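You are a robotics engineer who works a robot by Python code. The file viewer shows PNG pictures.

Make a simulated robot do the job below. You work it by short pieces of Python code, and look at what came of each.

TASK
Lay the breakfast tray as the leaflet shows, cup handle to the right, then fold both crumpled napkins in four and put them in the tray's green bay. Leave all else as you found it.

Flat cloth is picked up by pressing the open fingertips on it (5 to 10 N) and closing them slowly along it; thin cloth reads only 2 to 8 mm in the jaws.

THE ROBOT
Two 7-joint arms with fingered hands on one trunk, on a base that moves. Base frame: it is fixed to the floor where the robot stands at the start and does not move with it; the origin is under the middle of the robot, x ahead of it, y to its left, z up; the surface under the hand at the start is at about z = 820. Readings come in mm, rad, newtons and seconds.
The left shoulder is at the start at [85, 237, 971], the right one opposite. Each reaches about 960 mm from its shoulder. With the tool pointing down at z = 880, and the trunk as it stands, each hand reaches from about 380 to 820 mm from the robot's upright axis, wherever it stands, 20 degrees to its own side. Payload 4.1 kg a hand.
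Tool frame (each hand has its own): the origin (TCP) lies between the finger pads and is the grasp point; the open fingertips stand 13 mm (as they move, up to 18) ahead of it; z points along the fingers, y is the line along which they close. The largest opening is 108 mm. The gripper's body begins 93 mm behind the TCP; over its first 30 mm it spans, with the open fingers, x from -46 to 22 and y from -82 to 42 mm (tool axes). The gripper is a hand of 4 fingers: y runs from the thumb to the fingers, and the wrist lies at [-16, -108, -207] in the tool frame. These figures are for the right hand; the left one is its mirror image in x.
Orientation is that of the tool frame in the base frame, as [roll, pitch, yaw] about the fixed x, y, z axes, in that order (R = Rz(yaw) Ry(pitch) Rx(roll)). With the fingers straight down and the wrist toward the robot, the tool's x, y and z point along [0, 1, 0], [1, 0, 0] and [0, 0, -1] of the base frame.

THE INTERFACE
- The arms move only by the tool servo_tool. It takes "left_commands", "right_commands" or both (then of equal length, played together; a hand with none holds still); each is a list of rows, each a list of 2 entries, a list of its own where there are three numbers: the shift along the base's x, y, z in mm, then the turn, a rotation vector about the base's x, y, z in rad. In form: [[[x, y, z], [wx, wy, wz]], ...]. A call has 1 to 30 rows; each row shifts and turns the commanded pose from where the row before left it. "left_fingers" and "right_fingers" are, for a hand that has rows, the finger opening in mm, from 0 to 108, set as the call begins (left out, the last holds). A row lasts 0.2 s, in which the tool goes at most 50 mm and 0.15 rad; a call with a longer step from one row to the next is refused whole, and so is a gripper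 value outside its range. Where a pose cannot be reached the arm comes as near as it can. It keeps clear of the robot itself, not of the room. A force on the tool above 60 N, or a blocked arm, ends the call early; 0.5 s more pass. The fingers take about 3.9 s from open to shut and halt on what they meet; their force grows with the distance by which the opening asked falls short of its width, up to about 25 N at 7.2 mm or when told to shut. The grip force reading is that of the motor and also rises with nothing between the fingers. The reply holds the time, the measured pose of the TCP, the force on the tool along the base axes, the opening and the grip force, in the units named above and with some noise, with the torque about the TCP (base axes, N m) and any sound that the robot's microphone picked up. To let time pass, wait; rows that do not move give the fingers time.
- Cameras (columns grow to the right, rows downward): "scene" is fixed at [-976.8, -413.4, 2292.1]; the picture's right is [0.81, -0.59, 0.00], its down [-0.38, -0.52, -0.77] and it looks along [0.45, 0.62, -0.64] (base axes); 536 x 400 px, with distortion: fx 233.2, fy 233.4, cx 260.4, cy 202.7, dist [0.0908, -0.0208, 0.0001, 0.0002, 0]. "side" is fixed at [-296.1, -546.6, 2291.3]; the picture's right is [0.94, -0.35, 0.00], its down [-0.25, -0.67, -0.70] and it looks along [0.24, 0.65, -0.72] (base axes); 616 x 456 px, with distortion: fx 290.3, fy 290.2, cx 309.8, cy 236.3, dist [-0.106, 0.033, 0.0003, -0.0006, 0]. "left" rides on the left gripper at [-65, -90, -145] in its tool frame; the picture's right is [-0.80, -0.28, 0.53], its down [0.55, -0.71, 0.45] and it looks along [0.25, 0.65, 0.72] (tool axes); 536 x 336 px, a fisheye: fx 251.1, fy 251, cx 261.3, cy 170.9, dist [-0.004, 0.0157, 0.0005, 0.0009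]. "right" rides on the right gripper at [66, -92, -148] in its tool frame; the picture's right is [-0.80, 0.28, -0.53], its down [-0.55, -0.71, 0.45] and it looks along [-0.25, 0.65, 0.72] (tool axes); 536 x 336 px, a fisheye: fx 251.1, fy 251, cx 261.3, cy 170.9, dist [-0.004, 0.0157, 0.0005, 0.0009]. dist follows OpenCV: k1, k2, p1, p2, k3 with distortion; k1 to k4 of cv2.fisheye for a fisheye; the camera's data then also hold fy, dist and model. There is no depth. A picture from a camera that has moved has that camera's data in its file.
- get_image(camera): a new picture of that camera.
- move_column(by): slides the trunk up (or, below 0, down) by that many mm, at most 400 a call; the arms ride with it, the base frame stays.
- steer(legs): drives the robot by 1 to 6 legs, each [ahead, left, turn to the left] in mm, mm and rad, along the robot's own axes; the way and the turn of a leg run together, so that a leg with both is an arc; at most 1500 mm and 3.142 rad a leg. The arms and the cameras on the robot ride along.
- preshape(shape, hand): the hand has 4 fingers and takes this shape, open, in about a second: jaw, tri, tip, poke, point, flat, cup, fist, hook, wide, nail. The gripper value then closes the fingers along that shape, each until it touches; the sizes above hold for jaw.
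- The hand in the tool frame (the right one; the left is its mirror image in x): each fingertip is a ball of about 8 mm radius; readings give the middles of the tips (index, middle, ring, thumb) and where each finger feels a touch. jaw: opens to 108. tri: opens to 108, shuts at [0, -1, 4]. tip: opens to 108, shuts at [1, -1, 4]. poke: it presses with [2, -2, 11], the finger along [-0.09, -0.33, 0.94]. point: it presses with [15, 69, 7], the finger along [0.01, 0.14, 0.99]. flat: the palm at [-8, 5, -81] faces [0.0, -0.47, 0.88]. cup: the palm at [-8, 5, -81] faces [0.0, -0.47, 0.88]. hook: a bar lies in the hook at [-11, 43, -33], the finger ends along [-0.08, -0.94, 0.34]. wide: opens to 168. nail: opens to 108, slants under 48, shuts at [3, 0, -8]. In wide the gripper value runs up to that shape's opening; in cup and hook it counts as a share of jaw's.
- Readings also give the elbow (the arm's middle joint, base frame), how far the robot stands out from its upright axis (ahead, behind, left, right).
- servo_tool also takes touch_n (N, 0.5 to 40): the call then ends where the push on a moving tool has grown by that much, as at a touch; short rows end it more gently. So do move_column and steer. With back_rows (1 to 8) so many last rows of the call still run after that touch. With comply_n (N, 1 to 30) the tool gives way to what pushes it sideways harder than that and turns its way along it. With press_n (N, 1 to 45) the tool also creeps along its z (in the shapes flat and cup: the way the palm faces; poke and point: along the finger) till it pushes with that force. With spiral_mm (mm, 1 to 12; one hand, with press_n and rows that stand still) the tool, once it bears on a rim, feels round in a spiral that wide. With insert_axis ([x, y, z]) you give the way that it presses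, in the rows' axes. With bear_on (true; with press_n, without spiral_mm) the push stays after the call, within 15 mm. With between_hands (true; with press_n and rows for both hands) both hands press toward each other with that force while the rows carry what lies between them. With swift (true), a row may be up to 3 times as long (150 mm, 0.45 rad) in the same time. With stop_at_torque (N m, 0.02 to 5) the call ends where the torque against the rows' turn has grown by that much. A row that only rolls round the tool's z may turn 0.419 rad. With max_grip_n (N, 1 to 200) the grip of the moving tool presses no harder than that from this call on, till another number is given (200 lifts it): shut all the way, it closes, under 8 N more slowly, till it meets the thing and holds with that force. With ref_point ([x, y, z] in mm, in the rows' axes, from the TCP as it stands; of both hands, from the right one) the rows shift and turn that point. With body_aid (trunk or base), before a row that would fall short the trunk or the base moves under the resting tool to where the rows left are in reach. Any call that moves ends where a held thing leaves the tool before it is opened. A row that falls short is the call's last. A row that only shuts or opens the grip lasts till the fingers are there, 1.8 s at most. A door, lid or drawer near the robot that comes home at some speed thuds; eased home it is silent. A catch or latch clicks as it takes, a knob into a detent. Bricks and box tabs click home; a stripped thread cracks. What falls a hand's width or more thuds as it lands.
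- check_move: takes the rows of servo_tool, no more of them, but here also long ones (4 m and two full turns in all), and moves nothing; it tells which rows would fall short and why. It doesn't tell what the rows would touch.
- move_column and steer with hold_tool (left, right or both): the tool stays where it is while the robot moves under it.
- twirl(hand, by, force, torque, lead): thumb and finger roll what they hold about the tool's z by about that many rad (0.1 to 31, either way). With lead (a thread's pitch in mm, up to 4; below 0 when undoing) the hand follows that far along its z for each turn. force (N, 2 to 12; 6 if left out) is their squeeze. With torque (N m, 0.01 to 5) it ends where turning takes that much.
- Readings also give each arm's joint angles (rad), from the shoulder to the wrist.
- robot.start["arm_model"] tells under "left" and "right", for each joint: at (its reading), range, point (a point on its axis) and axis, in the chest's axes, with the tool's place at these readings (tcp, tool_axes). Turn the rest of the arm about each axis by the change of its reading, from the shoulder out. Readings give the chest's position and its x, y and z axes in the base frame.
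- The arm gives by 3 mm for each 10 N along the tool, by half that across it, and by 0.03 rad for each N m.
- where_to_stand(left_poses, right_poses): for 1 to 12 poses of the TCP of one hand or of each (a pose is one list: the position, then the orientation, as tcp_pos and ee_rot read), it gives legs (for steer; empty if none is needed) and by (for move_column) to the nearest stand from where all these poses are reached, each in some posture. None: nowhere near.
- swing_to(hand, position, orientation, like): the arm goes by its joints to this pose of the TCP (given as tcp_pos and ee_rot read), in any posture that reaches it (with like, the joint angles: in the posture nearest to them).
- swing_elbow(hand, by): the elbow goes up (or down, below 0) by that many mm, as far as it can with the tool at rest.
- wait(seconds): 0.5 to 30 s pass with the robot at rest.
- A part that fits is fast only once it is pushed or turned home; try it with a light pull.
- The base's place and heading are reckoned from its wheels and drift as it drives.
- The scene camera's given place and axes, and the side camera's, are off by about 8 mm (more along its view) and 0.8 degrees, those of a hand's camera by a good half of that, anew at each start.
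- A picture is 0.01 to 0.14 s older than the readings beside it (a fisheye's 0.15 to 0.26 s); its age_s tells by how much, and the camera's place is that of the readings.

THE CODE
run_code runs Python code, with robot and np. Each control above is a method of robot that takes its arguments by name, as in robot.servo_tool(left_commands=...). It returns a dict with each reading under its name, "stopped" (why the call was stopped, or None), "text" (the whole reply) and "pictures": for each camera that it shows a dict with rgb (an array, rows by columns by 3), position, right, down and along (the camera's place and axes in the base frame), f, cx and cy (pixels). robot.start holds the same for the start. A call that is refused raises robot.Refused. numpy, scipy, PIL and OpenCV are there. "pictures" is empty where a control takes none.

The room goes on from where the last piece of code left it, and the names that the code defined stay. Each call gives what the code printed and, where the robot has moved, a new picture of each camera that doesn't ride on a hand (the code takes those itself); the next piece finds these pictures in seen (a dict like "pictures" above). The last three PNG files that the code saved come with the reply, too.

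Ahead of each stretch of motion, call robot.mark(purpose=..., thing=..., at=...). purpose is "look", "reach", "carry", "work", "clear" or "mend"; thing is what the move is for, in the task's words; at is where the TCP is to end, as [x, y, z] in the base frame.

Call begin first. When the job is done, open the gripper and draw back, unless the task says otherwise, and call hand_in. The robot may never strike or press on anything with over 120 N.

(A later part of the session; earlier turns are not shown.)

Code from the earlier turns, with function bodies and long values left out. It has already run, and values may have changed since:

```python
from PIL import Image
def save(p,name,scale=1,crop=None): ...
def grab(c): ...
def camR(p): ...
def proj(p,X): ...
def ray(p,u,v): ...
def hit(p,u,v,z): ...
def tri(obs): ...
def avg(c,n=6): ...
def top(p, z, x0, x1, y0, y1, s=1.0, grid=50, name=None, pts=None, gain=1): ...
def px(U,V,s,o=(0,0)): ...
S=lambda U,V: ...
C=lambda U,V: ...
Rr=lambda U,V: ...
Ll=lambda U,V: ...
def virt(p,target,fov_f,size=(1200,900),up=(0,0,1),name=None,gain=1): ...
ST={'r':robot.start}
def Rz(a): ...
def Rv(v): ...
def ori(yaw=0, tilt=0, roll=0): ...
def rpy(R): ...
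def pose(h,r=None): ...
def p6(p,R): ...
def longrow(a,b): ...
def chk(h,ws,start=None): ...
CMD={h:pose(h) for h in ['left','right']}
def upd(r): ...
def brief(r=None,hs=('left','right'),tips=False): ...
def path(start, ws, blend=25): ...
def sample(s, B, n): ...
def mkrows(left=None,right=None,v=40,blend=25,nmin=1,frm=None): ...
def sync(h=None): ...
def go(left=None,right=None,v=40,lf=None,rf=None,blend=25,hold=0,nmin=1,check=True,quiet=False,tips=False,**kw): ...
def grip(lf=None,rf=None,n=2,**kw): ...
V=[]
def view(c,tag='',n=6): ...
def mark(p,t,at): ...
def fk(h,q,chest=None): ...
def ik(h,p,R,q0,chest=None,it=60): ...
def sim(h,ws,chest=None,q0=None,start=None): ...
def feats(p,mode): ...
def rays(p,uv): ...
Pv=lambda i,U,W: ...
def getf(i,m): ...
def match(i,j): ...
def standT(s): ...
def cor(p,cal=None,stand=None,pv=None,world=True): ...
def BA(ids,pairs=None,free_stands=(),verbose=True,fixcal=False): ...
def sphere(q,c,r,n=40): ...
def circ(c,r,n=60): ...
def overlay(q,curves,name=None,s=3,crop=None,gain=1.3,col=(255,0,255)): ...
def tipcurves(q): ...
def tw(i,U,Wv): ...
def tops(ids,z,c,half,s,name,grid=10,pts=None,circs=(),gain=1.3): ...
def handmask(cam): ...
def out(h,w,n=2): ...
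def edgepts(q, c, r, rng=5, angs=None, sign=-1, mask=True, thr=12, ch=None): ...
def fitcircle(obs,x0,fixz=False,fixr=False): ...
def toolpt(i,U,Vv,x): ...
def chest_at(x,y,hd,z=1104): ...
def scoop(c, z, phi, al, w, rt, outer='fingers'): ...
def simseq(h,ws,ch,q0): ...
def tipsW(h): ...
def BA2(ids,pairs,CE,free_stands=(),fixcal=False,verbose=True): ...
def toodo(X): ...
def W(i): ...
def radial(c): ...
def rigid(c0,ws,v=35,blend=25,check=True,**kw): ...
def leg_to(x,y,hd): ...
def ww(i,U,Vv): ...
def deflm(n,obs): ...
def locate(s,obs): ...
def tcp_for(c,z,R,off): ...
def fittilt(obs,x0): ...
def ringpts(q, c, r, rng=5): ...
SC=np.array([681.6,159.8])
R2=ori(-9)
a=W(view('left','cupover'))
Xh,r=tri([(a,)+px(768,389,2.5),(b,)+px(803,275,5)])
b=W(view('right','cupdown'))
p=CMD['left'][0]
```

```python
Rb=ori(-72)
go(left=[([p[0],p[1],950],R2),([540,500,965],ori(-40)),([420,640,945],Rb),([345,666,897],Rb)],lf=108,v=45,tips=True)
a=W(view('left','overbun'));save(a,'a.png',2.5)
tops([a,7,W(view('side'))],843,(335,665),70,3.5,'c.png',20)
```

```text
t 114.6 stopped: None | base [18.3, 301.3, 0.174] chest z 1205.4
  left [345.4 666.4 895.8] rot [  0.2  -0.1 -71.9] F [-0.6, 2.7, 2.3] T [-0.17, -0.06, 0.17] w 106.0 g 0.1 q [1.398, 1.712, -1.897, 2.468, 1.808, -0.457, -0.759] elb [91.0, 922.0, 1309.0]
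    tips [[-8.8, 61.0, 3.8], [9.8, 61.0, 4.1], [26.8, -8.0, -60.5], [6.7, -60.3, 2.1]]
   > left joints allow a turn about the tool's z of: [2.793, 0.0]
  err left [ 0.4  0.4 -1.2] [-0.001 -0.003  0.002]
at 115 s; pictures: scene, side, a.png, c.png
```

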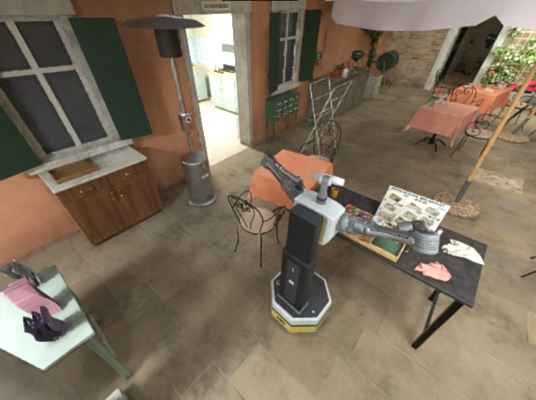

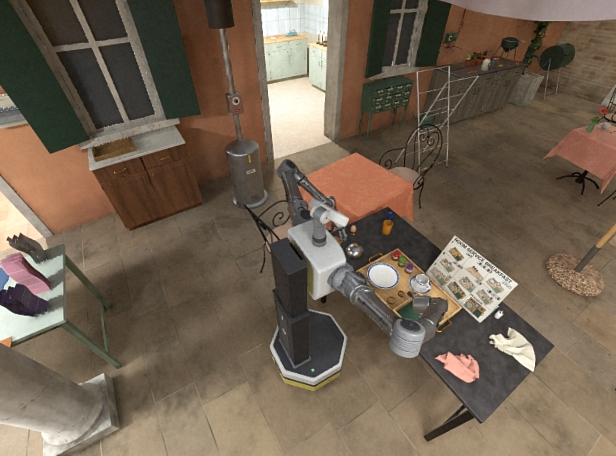

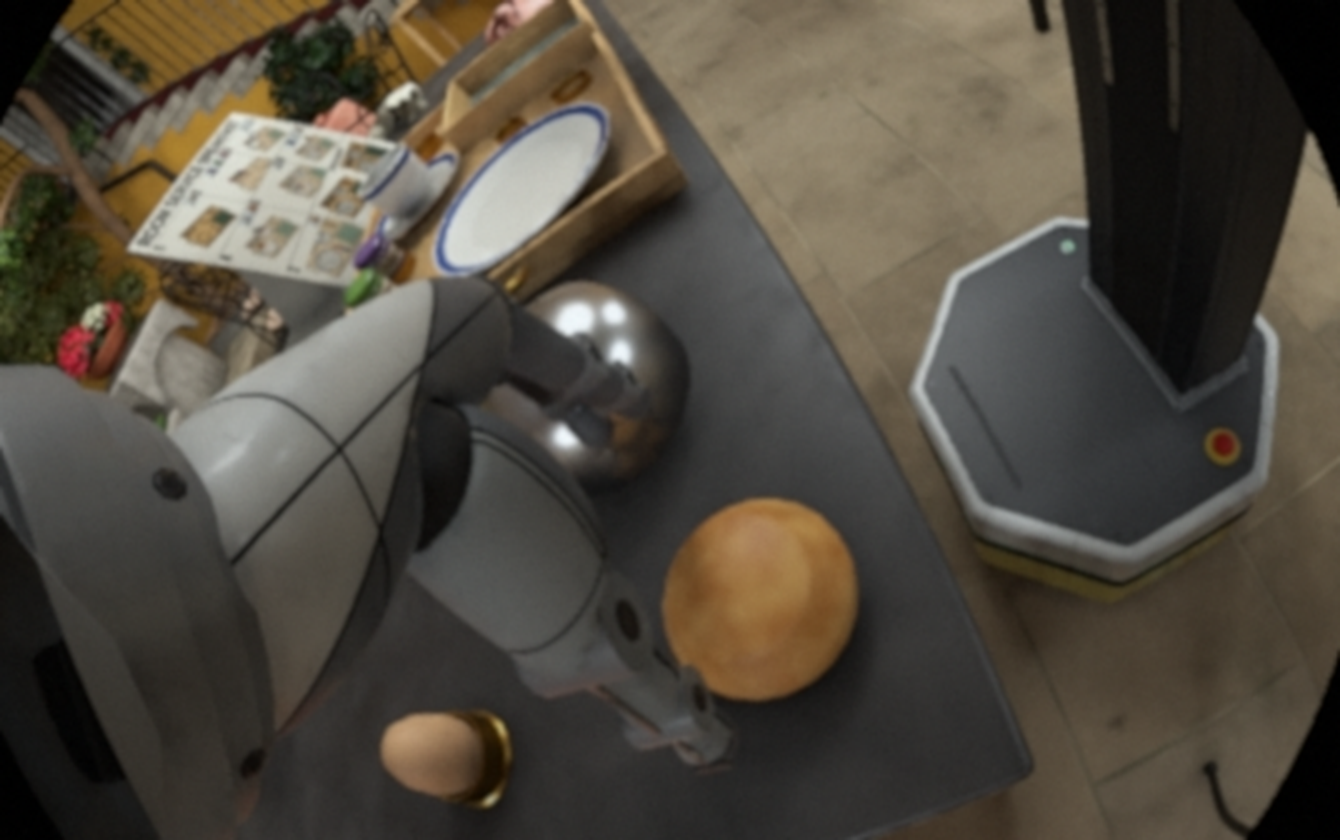

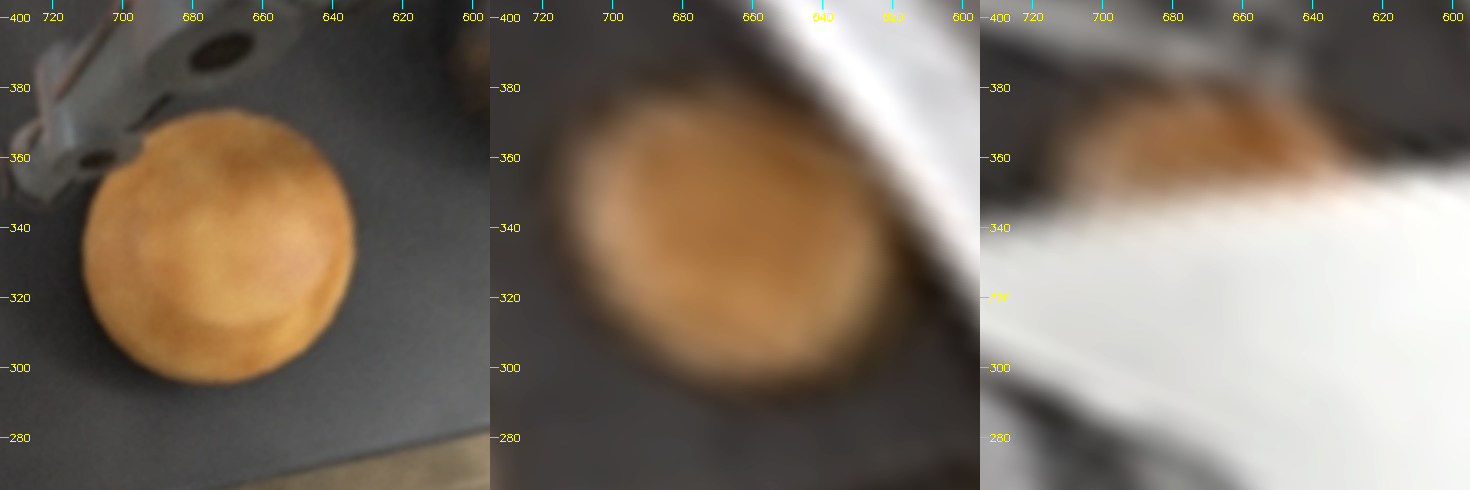

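```python
BU=np.array([336.5,670.5])
go(left=[(tcp_for(BU,875,Rb,(1,0)),Rb),(tcp_for(BU,837,Rb,(1,0)),Rb)],lf=104,v=18,blend=10,tips=True)
grip(lf=60,n=1,max_grip_n=8)
a=W(view('left','gbun'));overlay(a,[circ(np.r_[BU,835],39.5,80)],'a.png',s=2.5);
```

```text
t 116.1 stopped: None | base [18.3, 301.3, 0.174] chest z 1205.8
  left [336.1 670.3 835.8] rot [  0.1  -0.1 -72. ] F [-1.3, 0.6, 3.7] T [0.33, -0.16, 0.21] w 103.8 g 0.0 q [1.299, 1.621, -2.002, 2.409, 1.635, -0.312, -0.73] elb [118.0, 924.0, 1285.0]
    tips [[-9.3, 55.4, 5.7], [9.6, 58.8, 3.8], [27.8, -7.6, -58.9], [6.9, -58.4, 2.3]]
   > left joints allow a turn about the tool's z of: [2.967, 0.0]
  err left [ 0.6  0.1 -1.2] [-0.001 -0.002 -0.   ]
t 117.8 stopped: None | base [18.3, 301.3, 0.174] chest z 1205.8
  left [336.1 670.6 835.9] rot [  0.2  -0.1 -71.9] F [-1.4, 0.7, 3.6] T [0.32, -0.17, 0.21] w 70.8 g 8.2 q [1.299, 1.623, -2.004, 2.409, 1.634, -0.312, -0.728] elb [118.0, 924.0, 1285.0]
    tips [[-10.0, 40.9, 4.2], [9.2, 43.3, 4.0], [27.2, -7.0, -63.7], [4.9, -42.9, 3.0]]
   > left_mean force: [-1.49, 0.52, 3.59]
   > left_touch: [[-8.4, 36.1, 3.8], [8.0, 36.7, 4.2], -, [4.1, -36.2, 1.8]]
   > right_mean force: [-1.87, 0.22, -0.68]
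   > left joints allow a turn about the tool's z of: [2.967, 0.0]
at 118 s; pictures: scene, side, a.png
```

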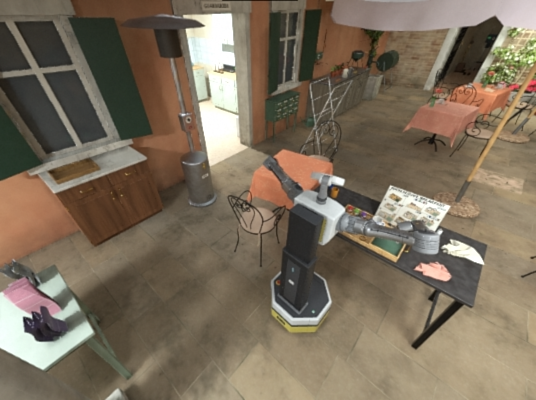

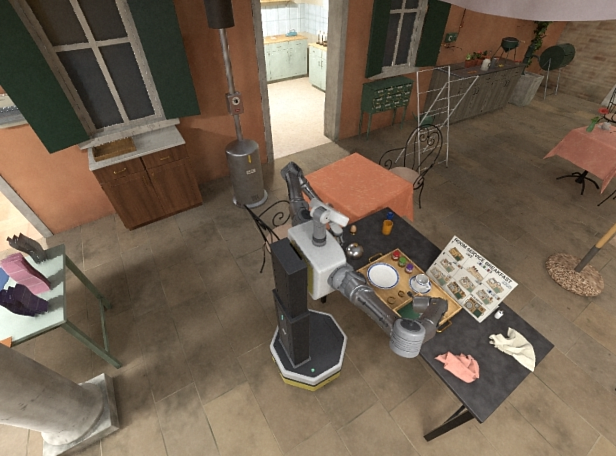

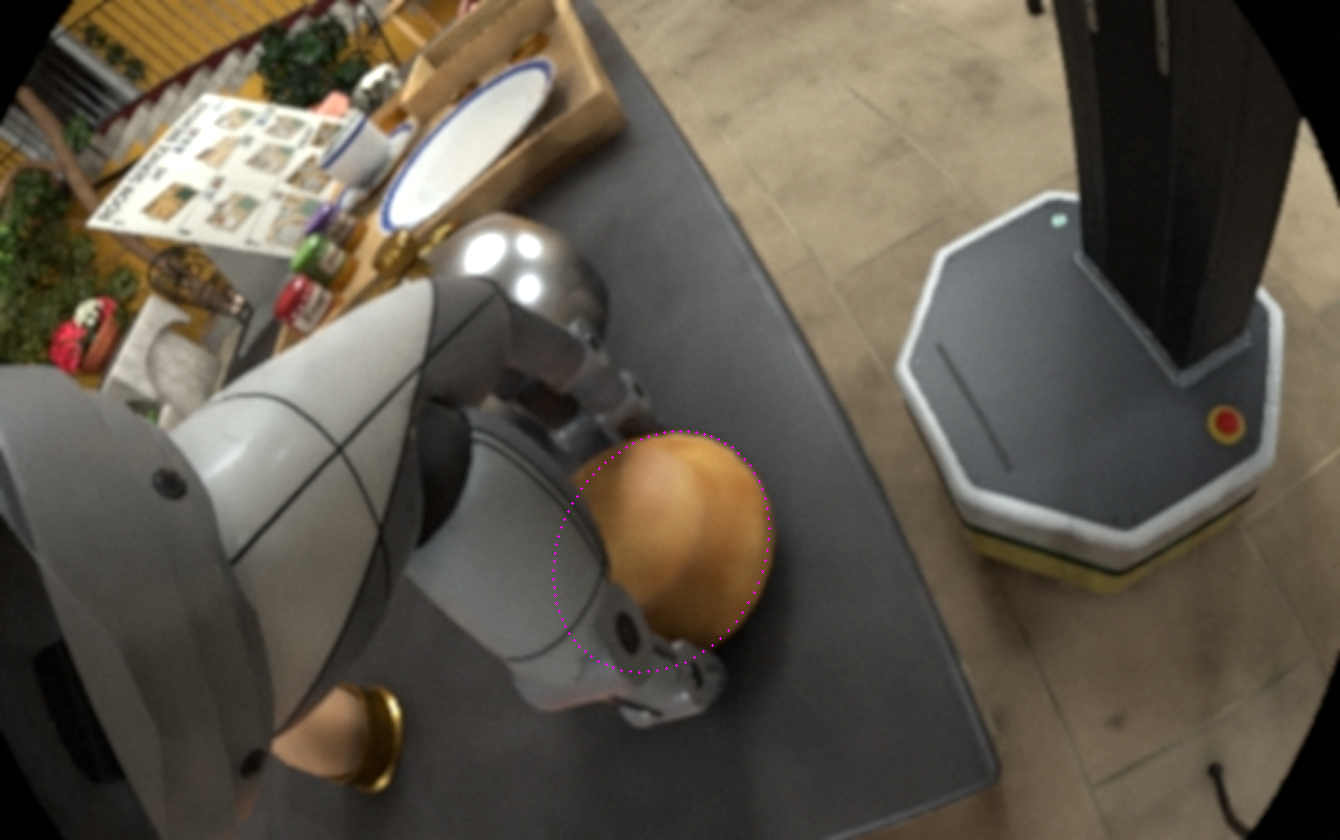

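```python
PC=np.array([499.8,295.7]);R2=ori(-40)
mark('carry','bread roll',np.r_[PC,853])
go(left=[([342,668,897],Rb),([420,640,950],Rb),([490,480,950],ori(-55)),(tcp_for(PC,925,R2,(1,0)),R2),(tcp_for(PC,868,R2,(1,0)),R2)],v=38,tips=True)
assert not ST['r']['stopped']
go(left=[(tcp_for(PC,852.5,R2,(1,0)),R2)],v=5,blend=2,touch_n=12,hold=1,tips=True)
a=W(view('left','bundown'));overlay(a,[circ(np.r_[PC,852],39.5,80),circ(np.r_[PC,846.7],98.9,80)],'a.png',s=2.5);
```

```text
t 122.7 stopped: None | base [18.3, 301.3, 0.174] chest z 1205.7
  left [499.4 295.9 866.1] rot [  0.   -0.1 -40.1] F [-1.1, 0.2, 2.4] T [0.26, 0.03, 0.14] w 61.5 g 4.5 q [1.253, 0.579, -1.646, 2.18, 0.485, -1.065, 1.288] elb [400.0, 715.1, 1128.0]
    tips [[-10.7, 37.7, 5.1], [9.0, 38.7, 4.9], [27.1, -4.1, -70.9], [4.0, -40.0, 2.6]]
   > left_touch: [[-8.0, 31.6, 4.2], [7.3, 33.8, 3.7], -, [4.6, -33.4, 1.7]]
   > left joints allow a turn about the tool's z of: [0.873, -1.745]
  err left [ 0.2  1.  -1.9] [-0.001 -0.001 -0.002]
t 124.6 stopped: None | base [18.3, 301.3, 0.174] chest z 1205.7
  left [499.6 296.2 852.7] rot [  0.   -0.2 -40.1] F [1.0, 2.2, 6.3] T [-0.24, 0.35, -0.09] w 62.1 g 5.1 q [1.227, 0.571, -1.656, 2.157, 0.456, -1.054, 1.283] elb [397.0, 715.0, 1117.0]
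    tips [[-10.2, 37.6, 3.7], [8.9, 38.5, 3.5], [26.9, -5.3, -69.7], [4.2, -40.8, 2.5]]
   > left_touch: [[-8.4, 32.1, 4.6], [8.2, 33.7, 2.1], -, [3.2, -33.9, 2.7]]
   > left joints allow a turn about the tool's z of: [0.873, -1.745]
  err left [0.4 1.3 0.2] [-0.002 -0.003 -0.002]
at 125 s; pictures: scene, side, a.png
```

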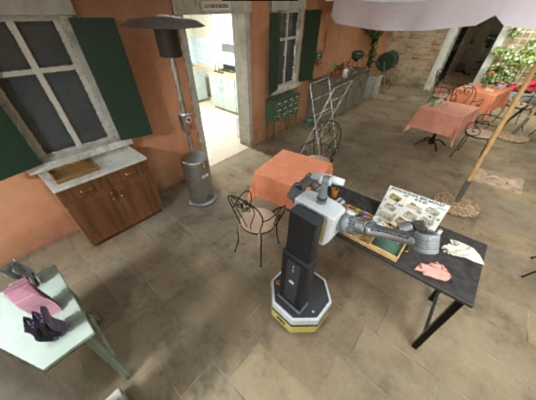

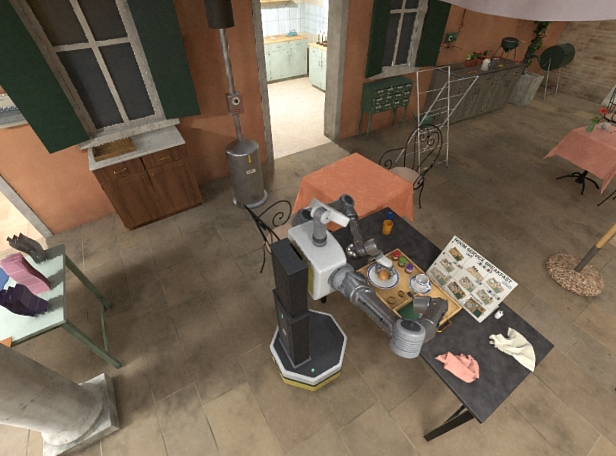

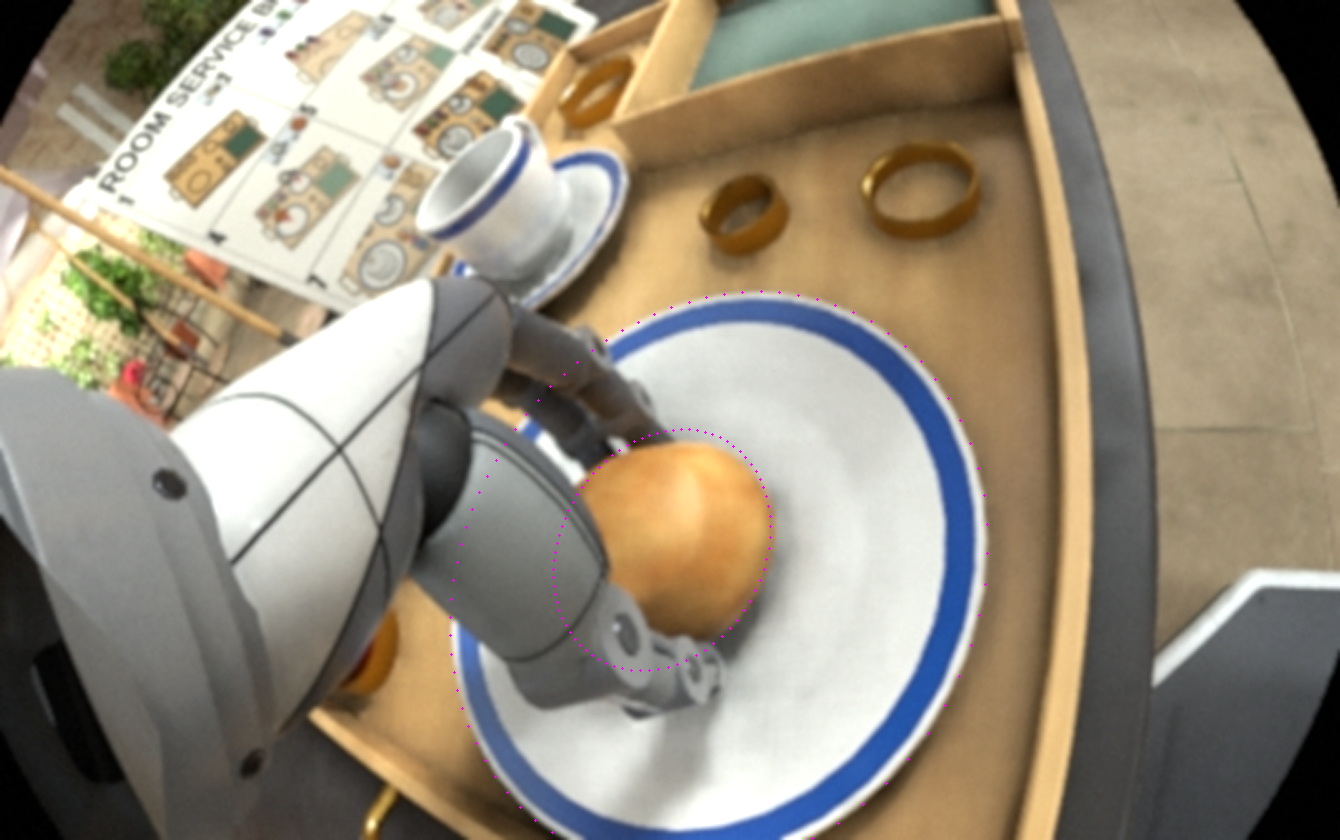

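```python
mark('clear','bread roll',[500,296,920])
out('left',88,1)
KN=np.array([425.7,540]);R=ori(-45)
mark('reach','cloche',np.r_[KN,905])
go(left=[([499.5,296,935],R2),([450,450,960],R),([432,540,945],R)],lf=88,v=40,tips=True)
a=W(view('left','overknob'));save(a,'a.png',2.5)
print([(p['id'],p['cam'],p['tag']) for p in V[56:]])
ims=[]
for i in [38,46,68,len(V)-1]:
    q=virt(W(i),np.r_[KN,885],2000 if i in(38,) else 900,(500,500),gain=1.4);ims.append(q['rgb'])
Image.fromarray(np.vstack([np.hstack(ims[:2]),np.hstack(ims[2:])])).save('b.png')
```

```text
t 129.8 stopped: None | base [18.3, 301.3, 0.174] chest z 1205.2
  left [431.9 541.1 943.6] rot [  0.1  -0.1 -44.8] F [0.3, 1.8, 3.3] T [0.11, 0.18, 0.03] w 89.8 g 0.1 q [1.677, 1.363, -2.217, 2.508, 0.374, -0.461, 1.182] elb [222.0, 884.0, 1327.0]
    tips [[-9.9, 52.3, 3.7], [10.1, 52.2, 4.9], [27.3, -7.0, -60.1], [5.3, -52.0, 3.4]]
   > left joints allow a turn about the tool's z of: [0.349, -0.349]
  err left [-0.1  1.1 -1.4] [ 0.    -0.003  0.004]
[(56, 'right', 'saucerrel'), (57, 'left', 'saucerpress'), (58, 'right', 'saucerpress'), (59, 'left', 'overcup'), (60, 'left', 'gcup'), (61, 'left', 'cupover'), (62, 'right', 'cupover'), (63, 'right', 'cupdown'), (64, 'left', 'overbun'), (65, 'side', ''), (66, 'left', 'gbun'), (67, 'left', 'bundown'), (68, 'left', 'overknob')]
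at 130 s; pictures: scene, side, a.png, b.png
```

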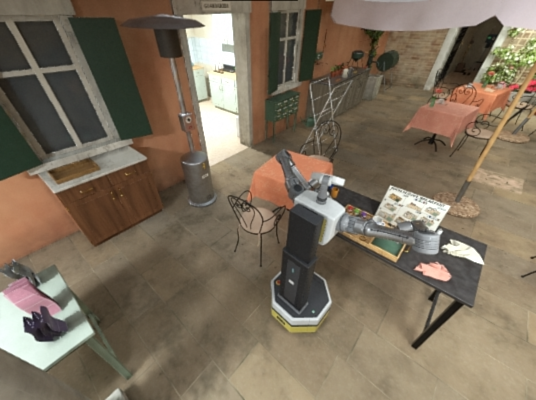

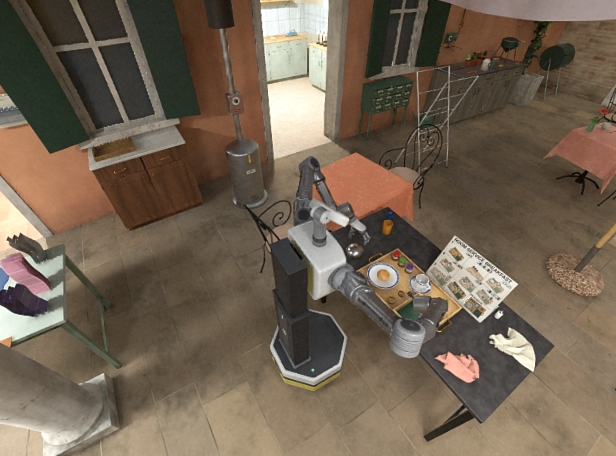

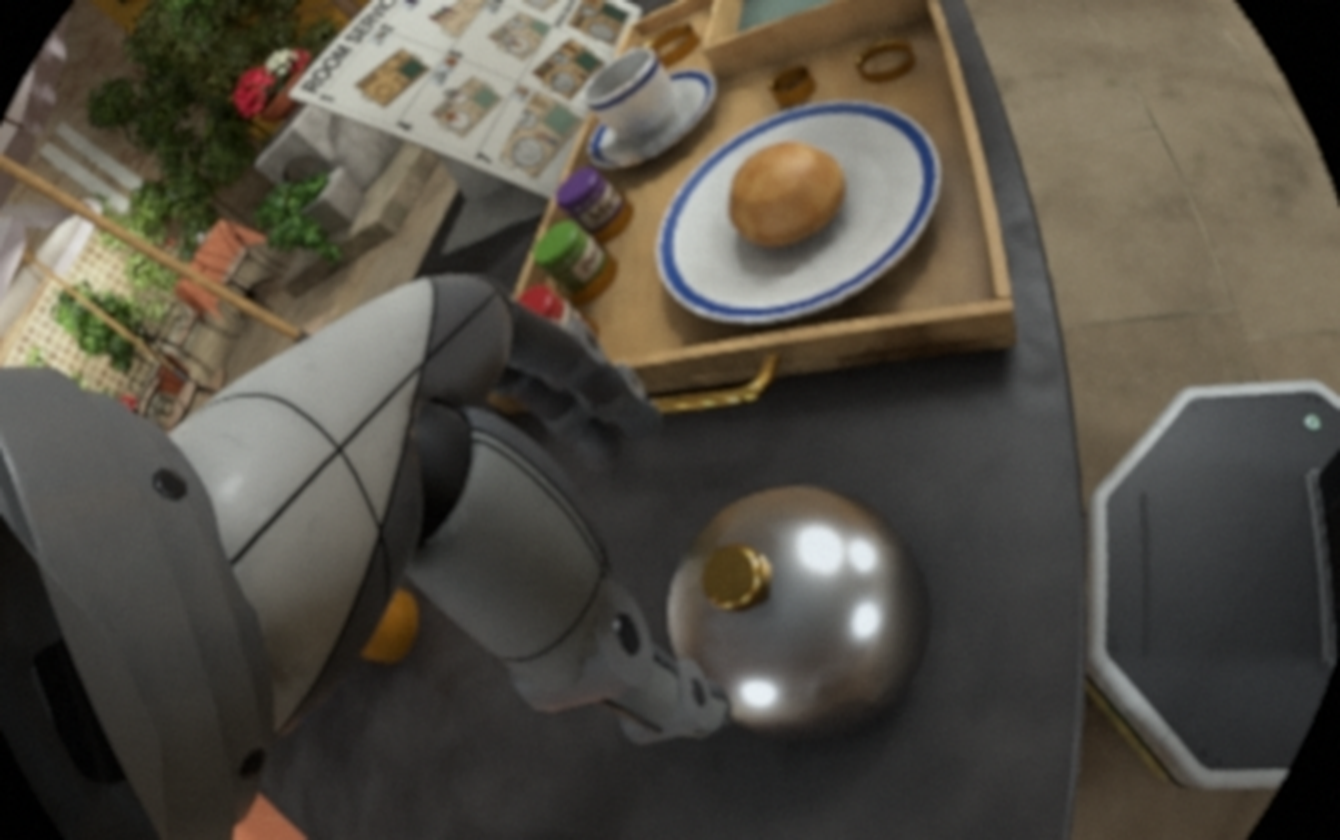

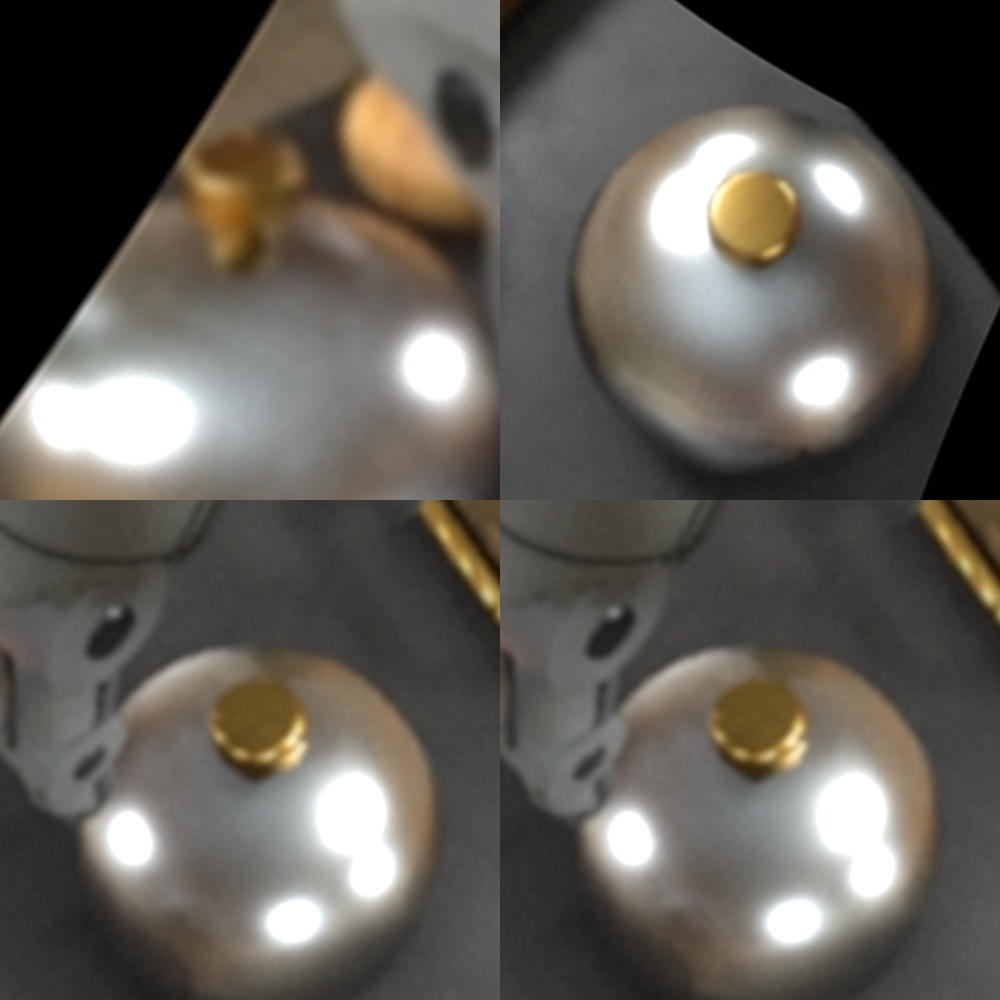

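```python
q38=virt(W(38),np.r_[KN,885],2000,(500,500));q46=virt(W(46),np.r_[KN,885],900,(500,500));q68=virt(W(68),np.r_[KN,885],900,(500,500))
X,r=tri([(q38,243,158),(q46,254,214),(q68,257,221)]);print(X,r)
print('stem foot',[ (z,np.round(proj(q38,np.r_[X[:2],z]))) for z in (900,895,890,885,880)])
print('knob dia',90/900*np.linalg.norm(X-q46['position']))
KN=X[:2].copy()
tops([46,68,38,66],822,KN,90,2.7,'a.png',20,circs=[(*KN,60)])
tops([68,67],850,PC,110,3,'b.png',20,circs=[(*PC,39.5),(*PC,60)])
```

```text
[423.03509433 539.11072066 905.58792281] [array([-3.8,  0.7]), array([1.5, 1.1]), array([-1.3, -1.7])]
stem foot [(900, array([239., 183.])), (895, array([239., 204.])), (890, array([239., 225.])), (885, array([240., 245.])), (880, array([240., 266.]))]
knob dia 22.037225844661997
at 130 s; pictures: a.png, b.png
```

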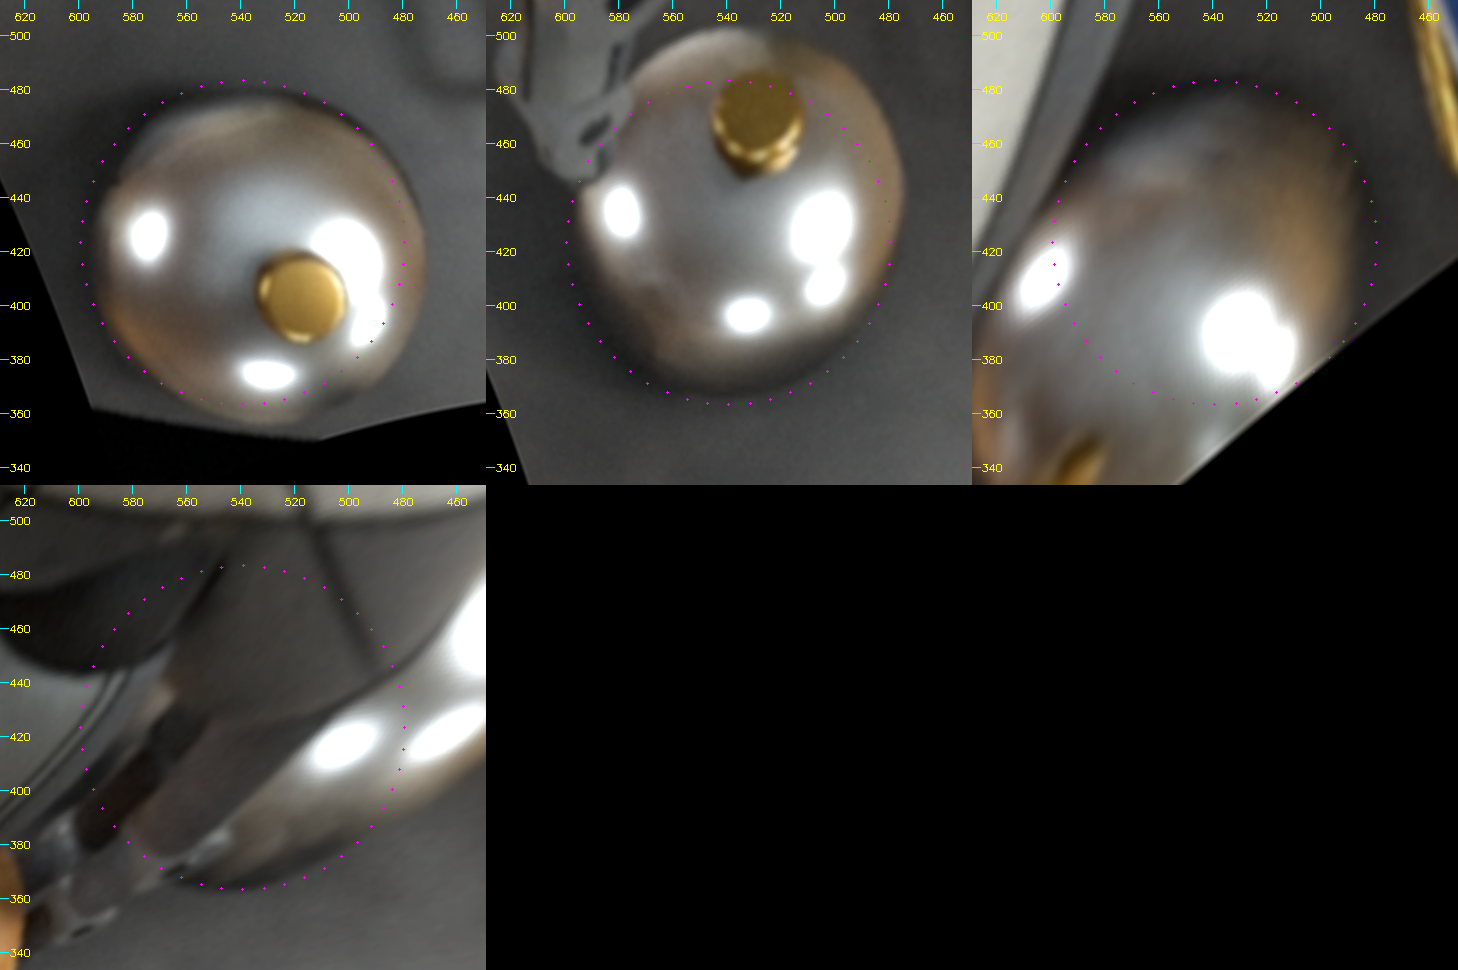

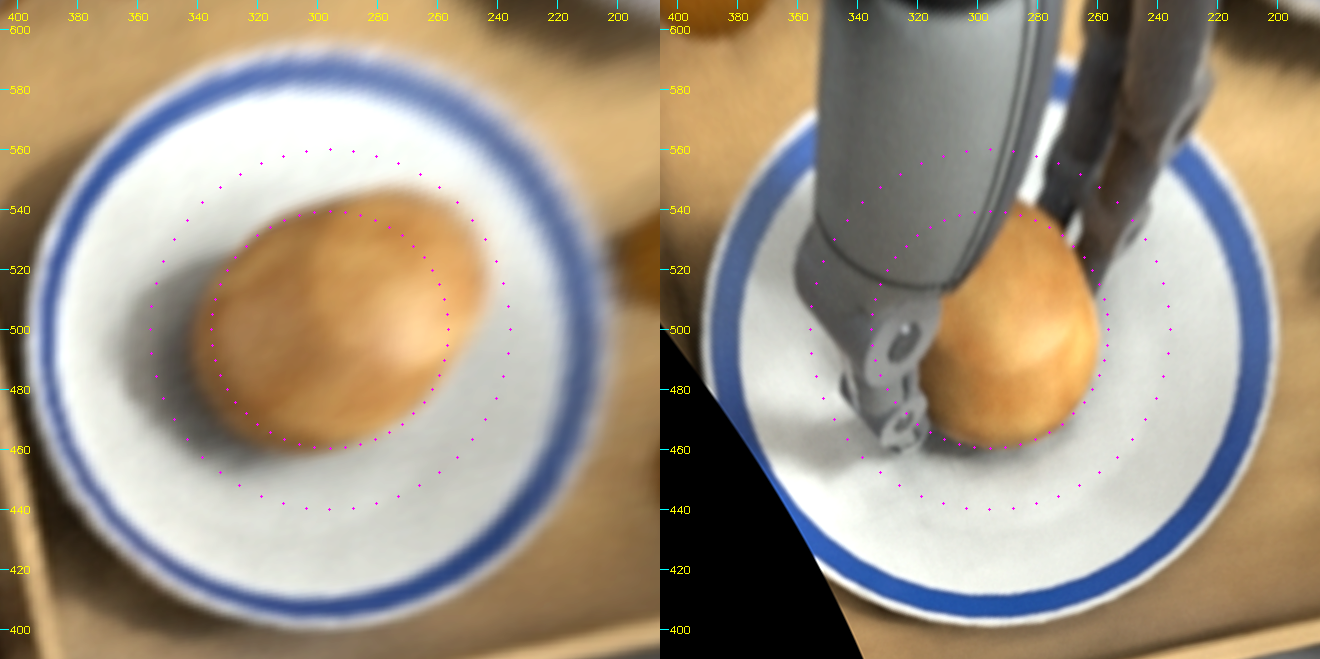

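```python
R=ori(-55)
go(left=[(tcp_for(KN,925,R,(.5,1.5)),R),(tcp_for(KN,902,R,(.5,1.5)),R)],lf=42,v=9,blend=5,hold=1,tips=True)
grip(lf=0,n=1,max_grip_n=14)
a=W(view('left','gknob'));overlay(a,[circ(np.r_[KN,905.6],11,30)],'a.png',s=4,crop=(170,90,400,330));
R2=ori(-40);p=CMD['left'][0]
print(chk('left',[(p+[4,0,30],R),([490,500,975],R),(np.r_[PC,975],R2),(np.r_[PC,917],R2)],CMD['left']))
```

```text
t 132.6 stopped: None | base [18.3, 301.3, 0.174] chest z 1205.2
  left [421.8 540.7 900. ] rot [  0.1   0.2 -54.7] F [-0.7, 0.5, 3.4] T [0.16, 0.06, 0.11] w 42.4 g 0.0 q [1.576, 1.314, -2.229, 2.431, 0.309, -0.346, 1.044] elb [237.0, 884.0, 1301.0]
    tips [[-9.8, 27.6, 4.9], [9.5, 29.3, 4.4], [27.3, -7.0, -60.1], [1.7, -29.5, 3.7]]
   > left joints allow a turn about the tool's z of: [0.349, -0.349]
  err left [ 0.   0.6 -2. ] [0.004 0.    0.005]
t 134.7 stopped: None | base [18.3, 301.3, 0.174] chest z 1205.2
  left [421.8 540.7 899.6] rot [  0.1   0.2 -54.7] F [-0.6, 1.0, 3.4] T [0.1, 0.08, 0.1] w 16.5 g 10.1 q [1.574, 1.314, -2.227, 2.429, 0.307, -0.346, 1.044] elb [237.0, 884.0, 1301.0]
    tips [[-8.7, 12.4, 3.5], [9.0, 10.7, 3.5], [25.8, -7.6, -65.9], [0.5, -15.3, 1.7]]
   > left_mean force: [-0.63, 0.56, 3.4]
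   > left_touch: [[-6.4, 11.3, 1.5], [7.2, 9.5, -0.4], -, [0.5, -11.1, -3.4]]
   > right_mean force: [-1.24, 1.63, 0.15]
   > left joints allow a turn about the tool's z of: [0.349, -0.349]
every row is in reach
left fingertips at the last pose, as now bent (base frame): [[504.0, 282.0, 912.0], [514.0, 296.0, 912.0], [512.0, 321.0, 981.0], [489.0, 306.0, 913.0]]
at 135 s; pictures: scene, side, a.png
```

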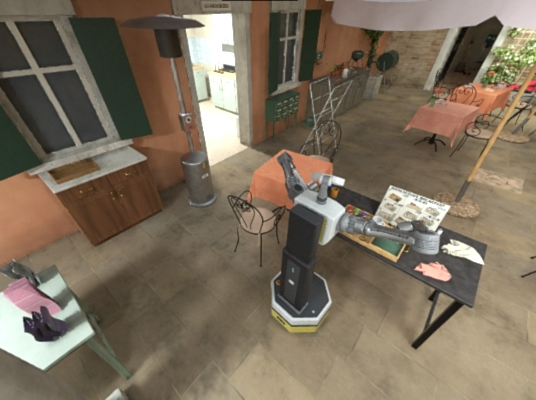

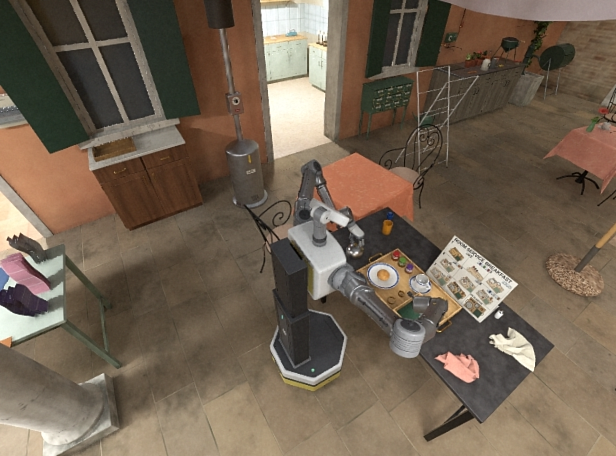

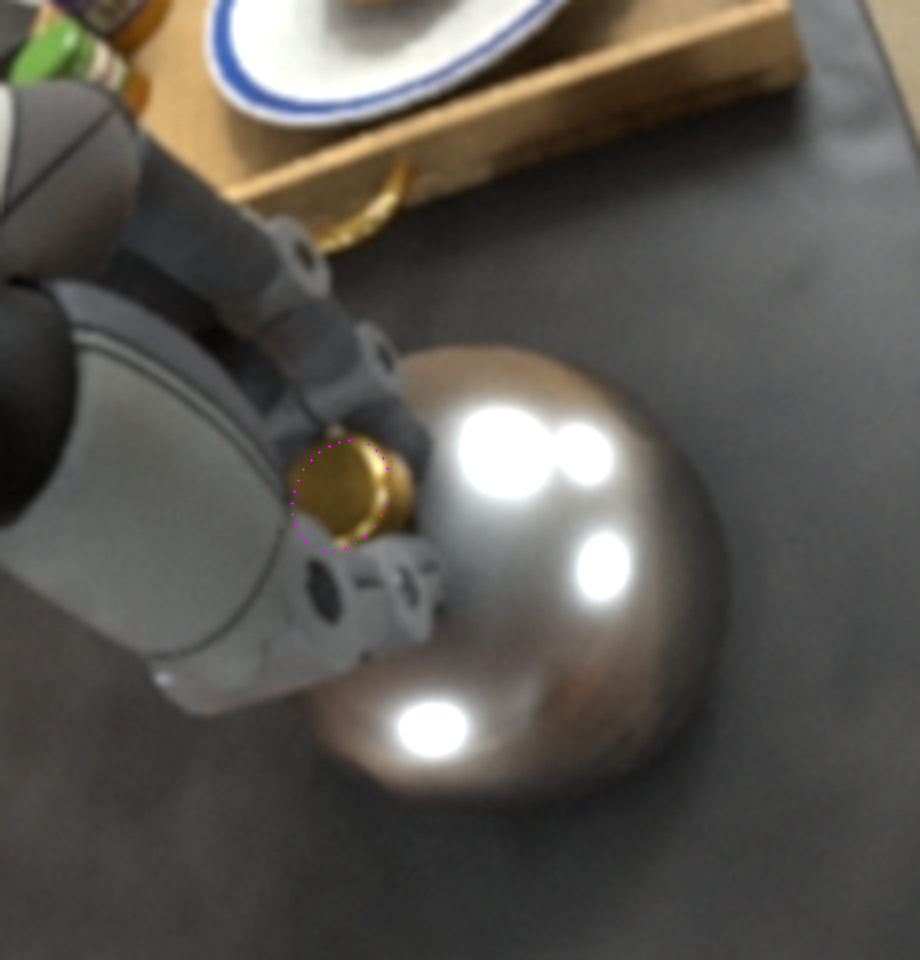

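```python
mark('carry','cloche',np.r_[PC,917])
go(left=[(p+[4,0,35],R),([490,500,978],R),(tcp_for(PC,978,R2,(.5,1)),R2),(tcp_for(PC,962,R2,(.5,1)),R2)],v=25,blend=15,hold=1,tips=True)
a=W(view('left','clocheover'));b=W(view('right','clocheover'))
t=pose('left')[0]
overlay(a,[circ(np.r_[PC,t[2]+6],11,30),circ(np.r_[PC,t[2]-79],55,60),circ(np.r_[PC,846.7],98.9,80)],'a.png',s=2.5);overlay(b,[circ(np.r_[PC,t[2]-79],55,60),circ(np.r_[PC,846.7],98.9,80)],'b.png',s=5,crop=(0,0,200,200));
```

```text
t 138.6 stopped: None | base [18.3, 301.3, 0.174] chest z 1205.7
  left [498.9 295.7 959.9] rot [  0.3  -0.1 -39.8] F [-0.6, 0.0, 1.2] T [0.14, 0.06, 0.21] w 11.5 g 14.2 q [1.778, 0.641, -1.918, 2.281, 0.588, -0.826, 1.646] elb [415.0, 682.0, 1324.0]
    tips [[-9.6, 11.1, 4.1], [9.6, 9.7, 4.4], [26.4, -3.8, -70.6], [0.5, -15.3, 1.7]]
   > left_touch: [[-7.1, 11.5, 1.9], [10.0, 10.9, 2.2], -, [0.0, -10.7, -1.7]]
   > left joints allow a turn about the tool's z of: [2.269, -1.745]
  err left [ 0.2 -0.3 -2.1] [ 0.003 -0.004  0.003]
at 139 s; pictures: scene, side, a.png, b.png
```

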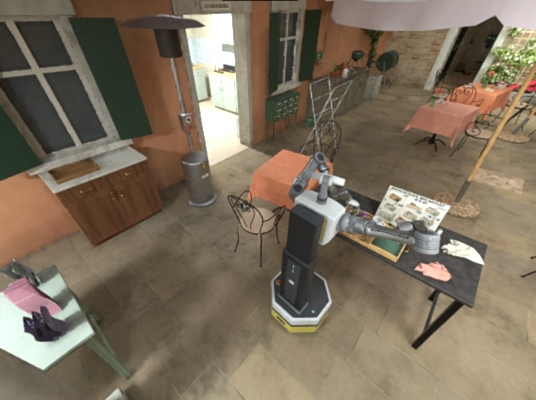

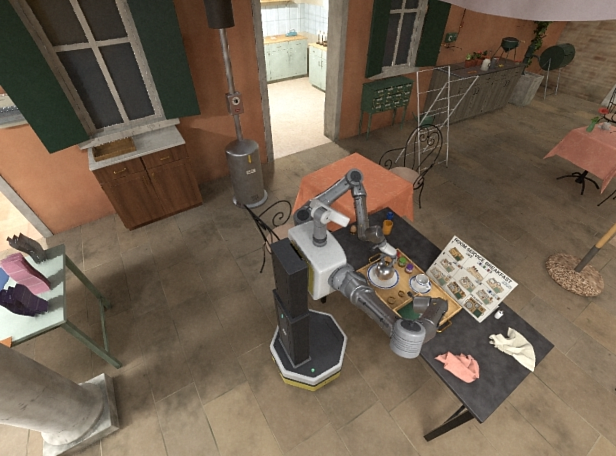

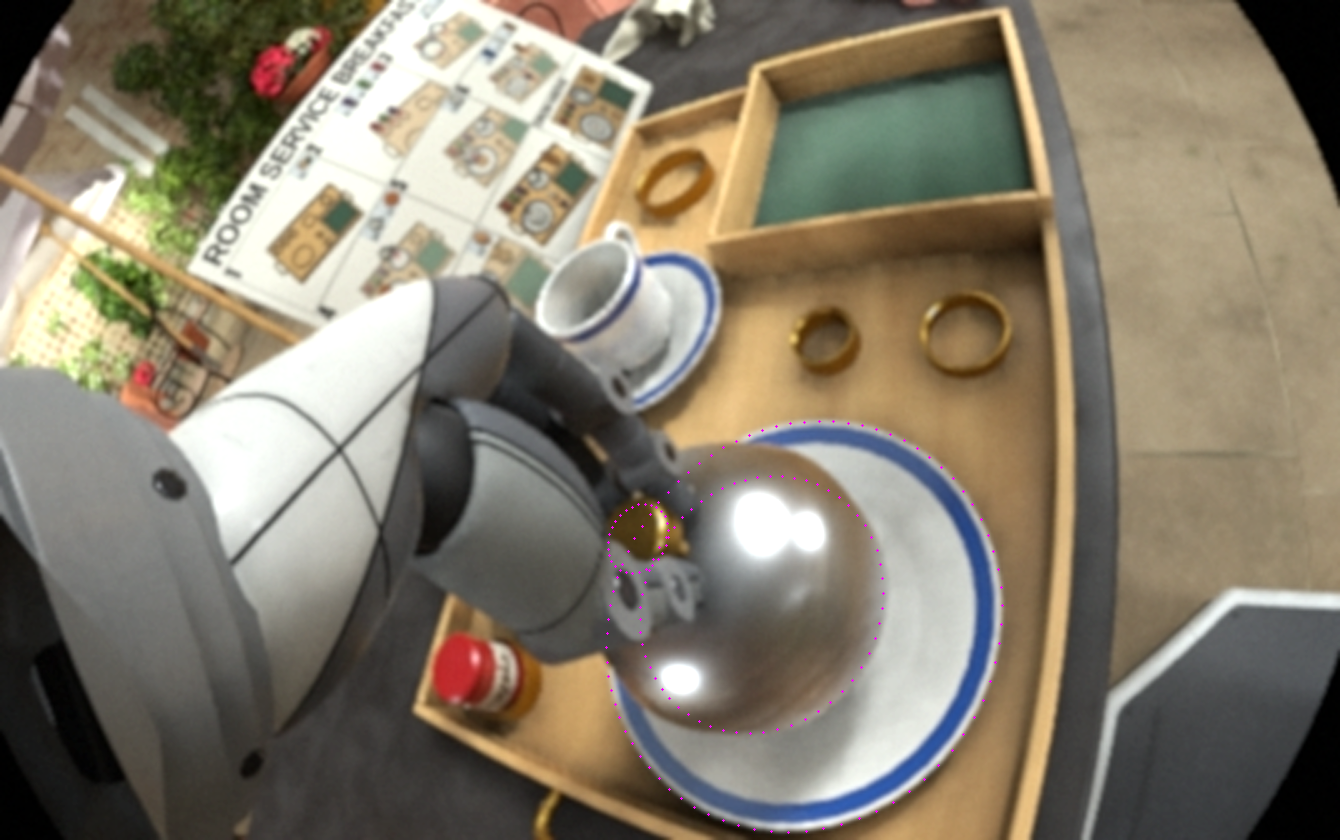

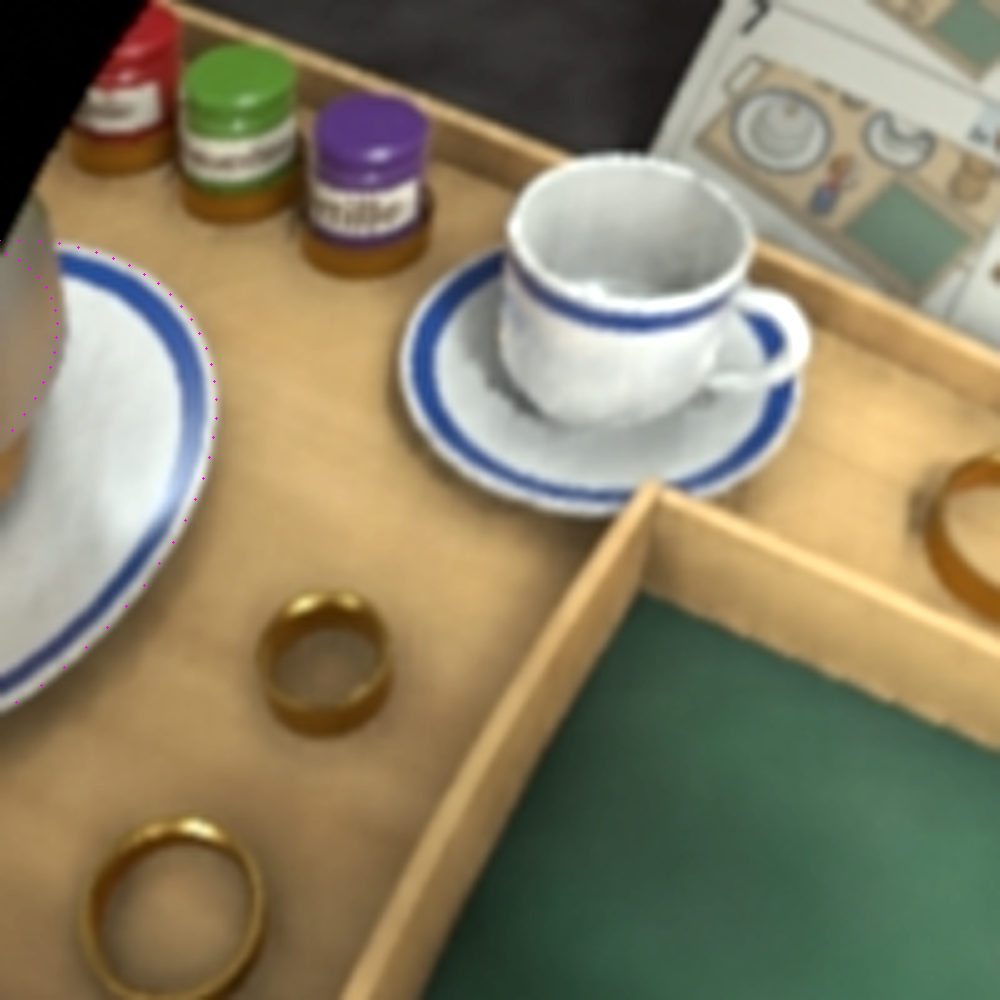

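```python
go(left=[(tcp_for(PC,930,R2,(.5,1)),R2),(tcp_for(PC,916,R2,(.5,1)),R2)],v=5,blend=2,touch_n=12,hold=1,tips=True)
a=W(view('left','clochedown'));t=pose('left')[0]
overlay(a,[circ(np.r_[PC,921.5],11,30),circ(np.r_[PC,836],55,60),circ(np.r_[PC,846.7],98.9,80)],'a.png',s=2.5)
tops([59,60,24,38],903,(731,647),55,3.4,'b.png',20,circs=[(731,647,33.5)],gain=1.5)
tops([59,60,24,46],858,(828,764),45,4.1,'c.png',20,circs=[(828,764,22.5)],gain=2)
```

```text
t 141.7 stopped: None | base [18.3, 301.3, 0.174] chest z 1204.8
  left [499.2 295.9 915.7] rot [  0.3  -0.2 -39.8] F [0.7, 1.7, 5.7] T [-0.03, 0.35, 0.08] w 8.8 g 14.5 q [1.677, 0.599, -1.946, 2.234, 0.48, -0.846, 1.662] elb [424.0, 681.0, 1281.0]
    tips [[-10.7, 10.1, 3.5], [10.0, 8.1, 4.7], [26.4, -3.8, -70.6], [0.2, -15.4, 2.7]]
   > left_touch: [[-7.5, 10.9, 3.9], [7.6, 9.9, -0.5], -, [0.3, -12.4, -1.1]]
   > left joints allow a turn about the tool's z of: [2.618, -1.745]
  err left [ 0.5 -0.1 -0.3] [ 0.002 -0.006  0.003]
at 142 s; pictures: scene, side, a.png, b.png, c.png
```

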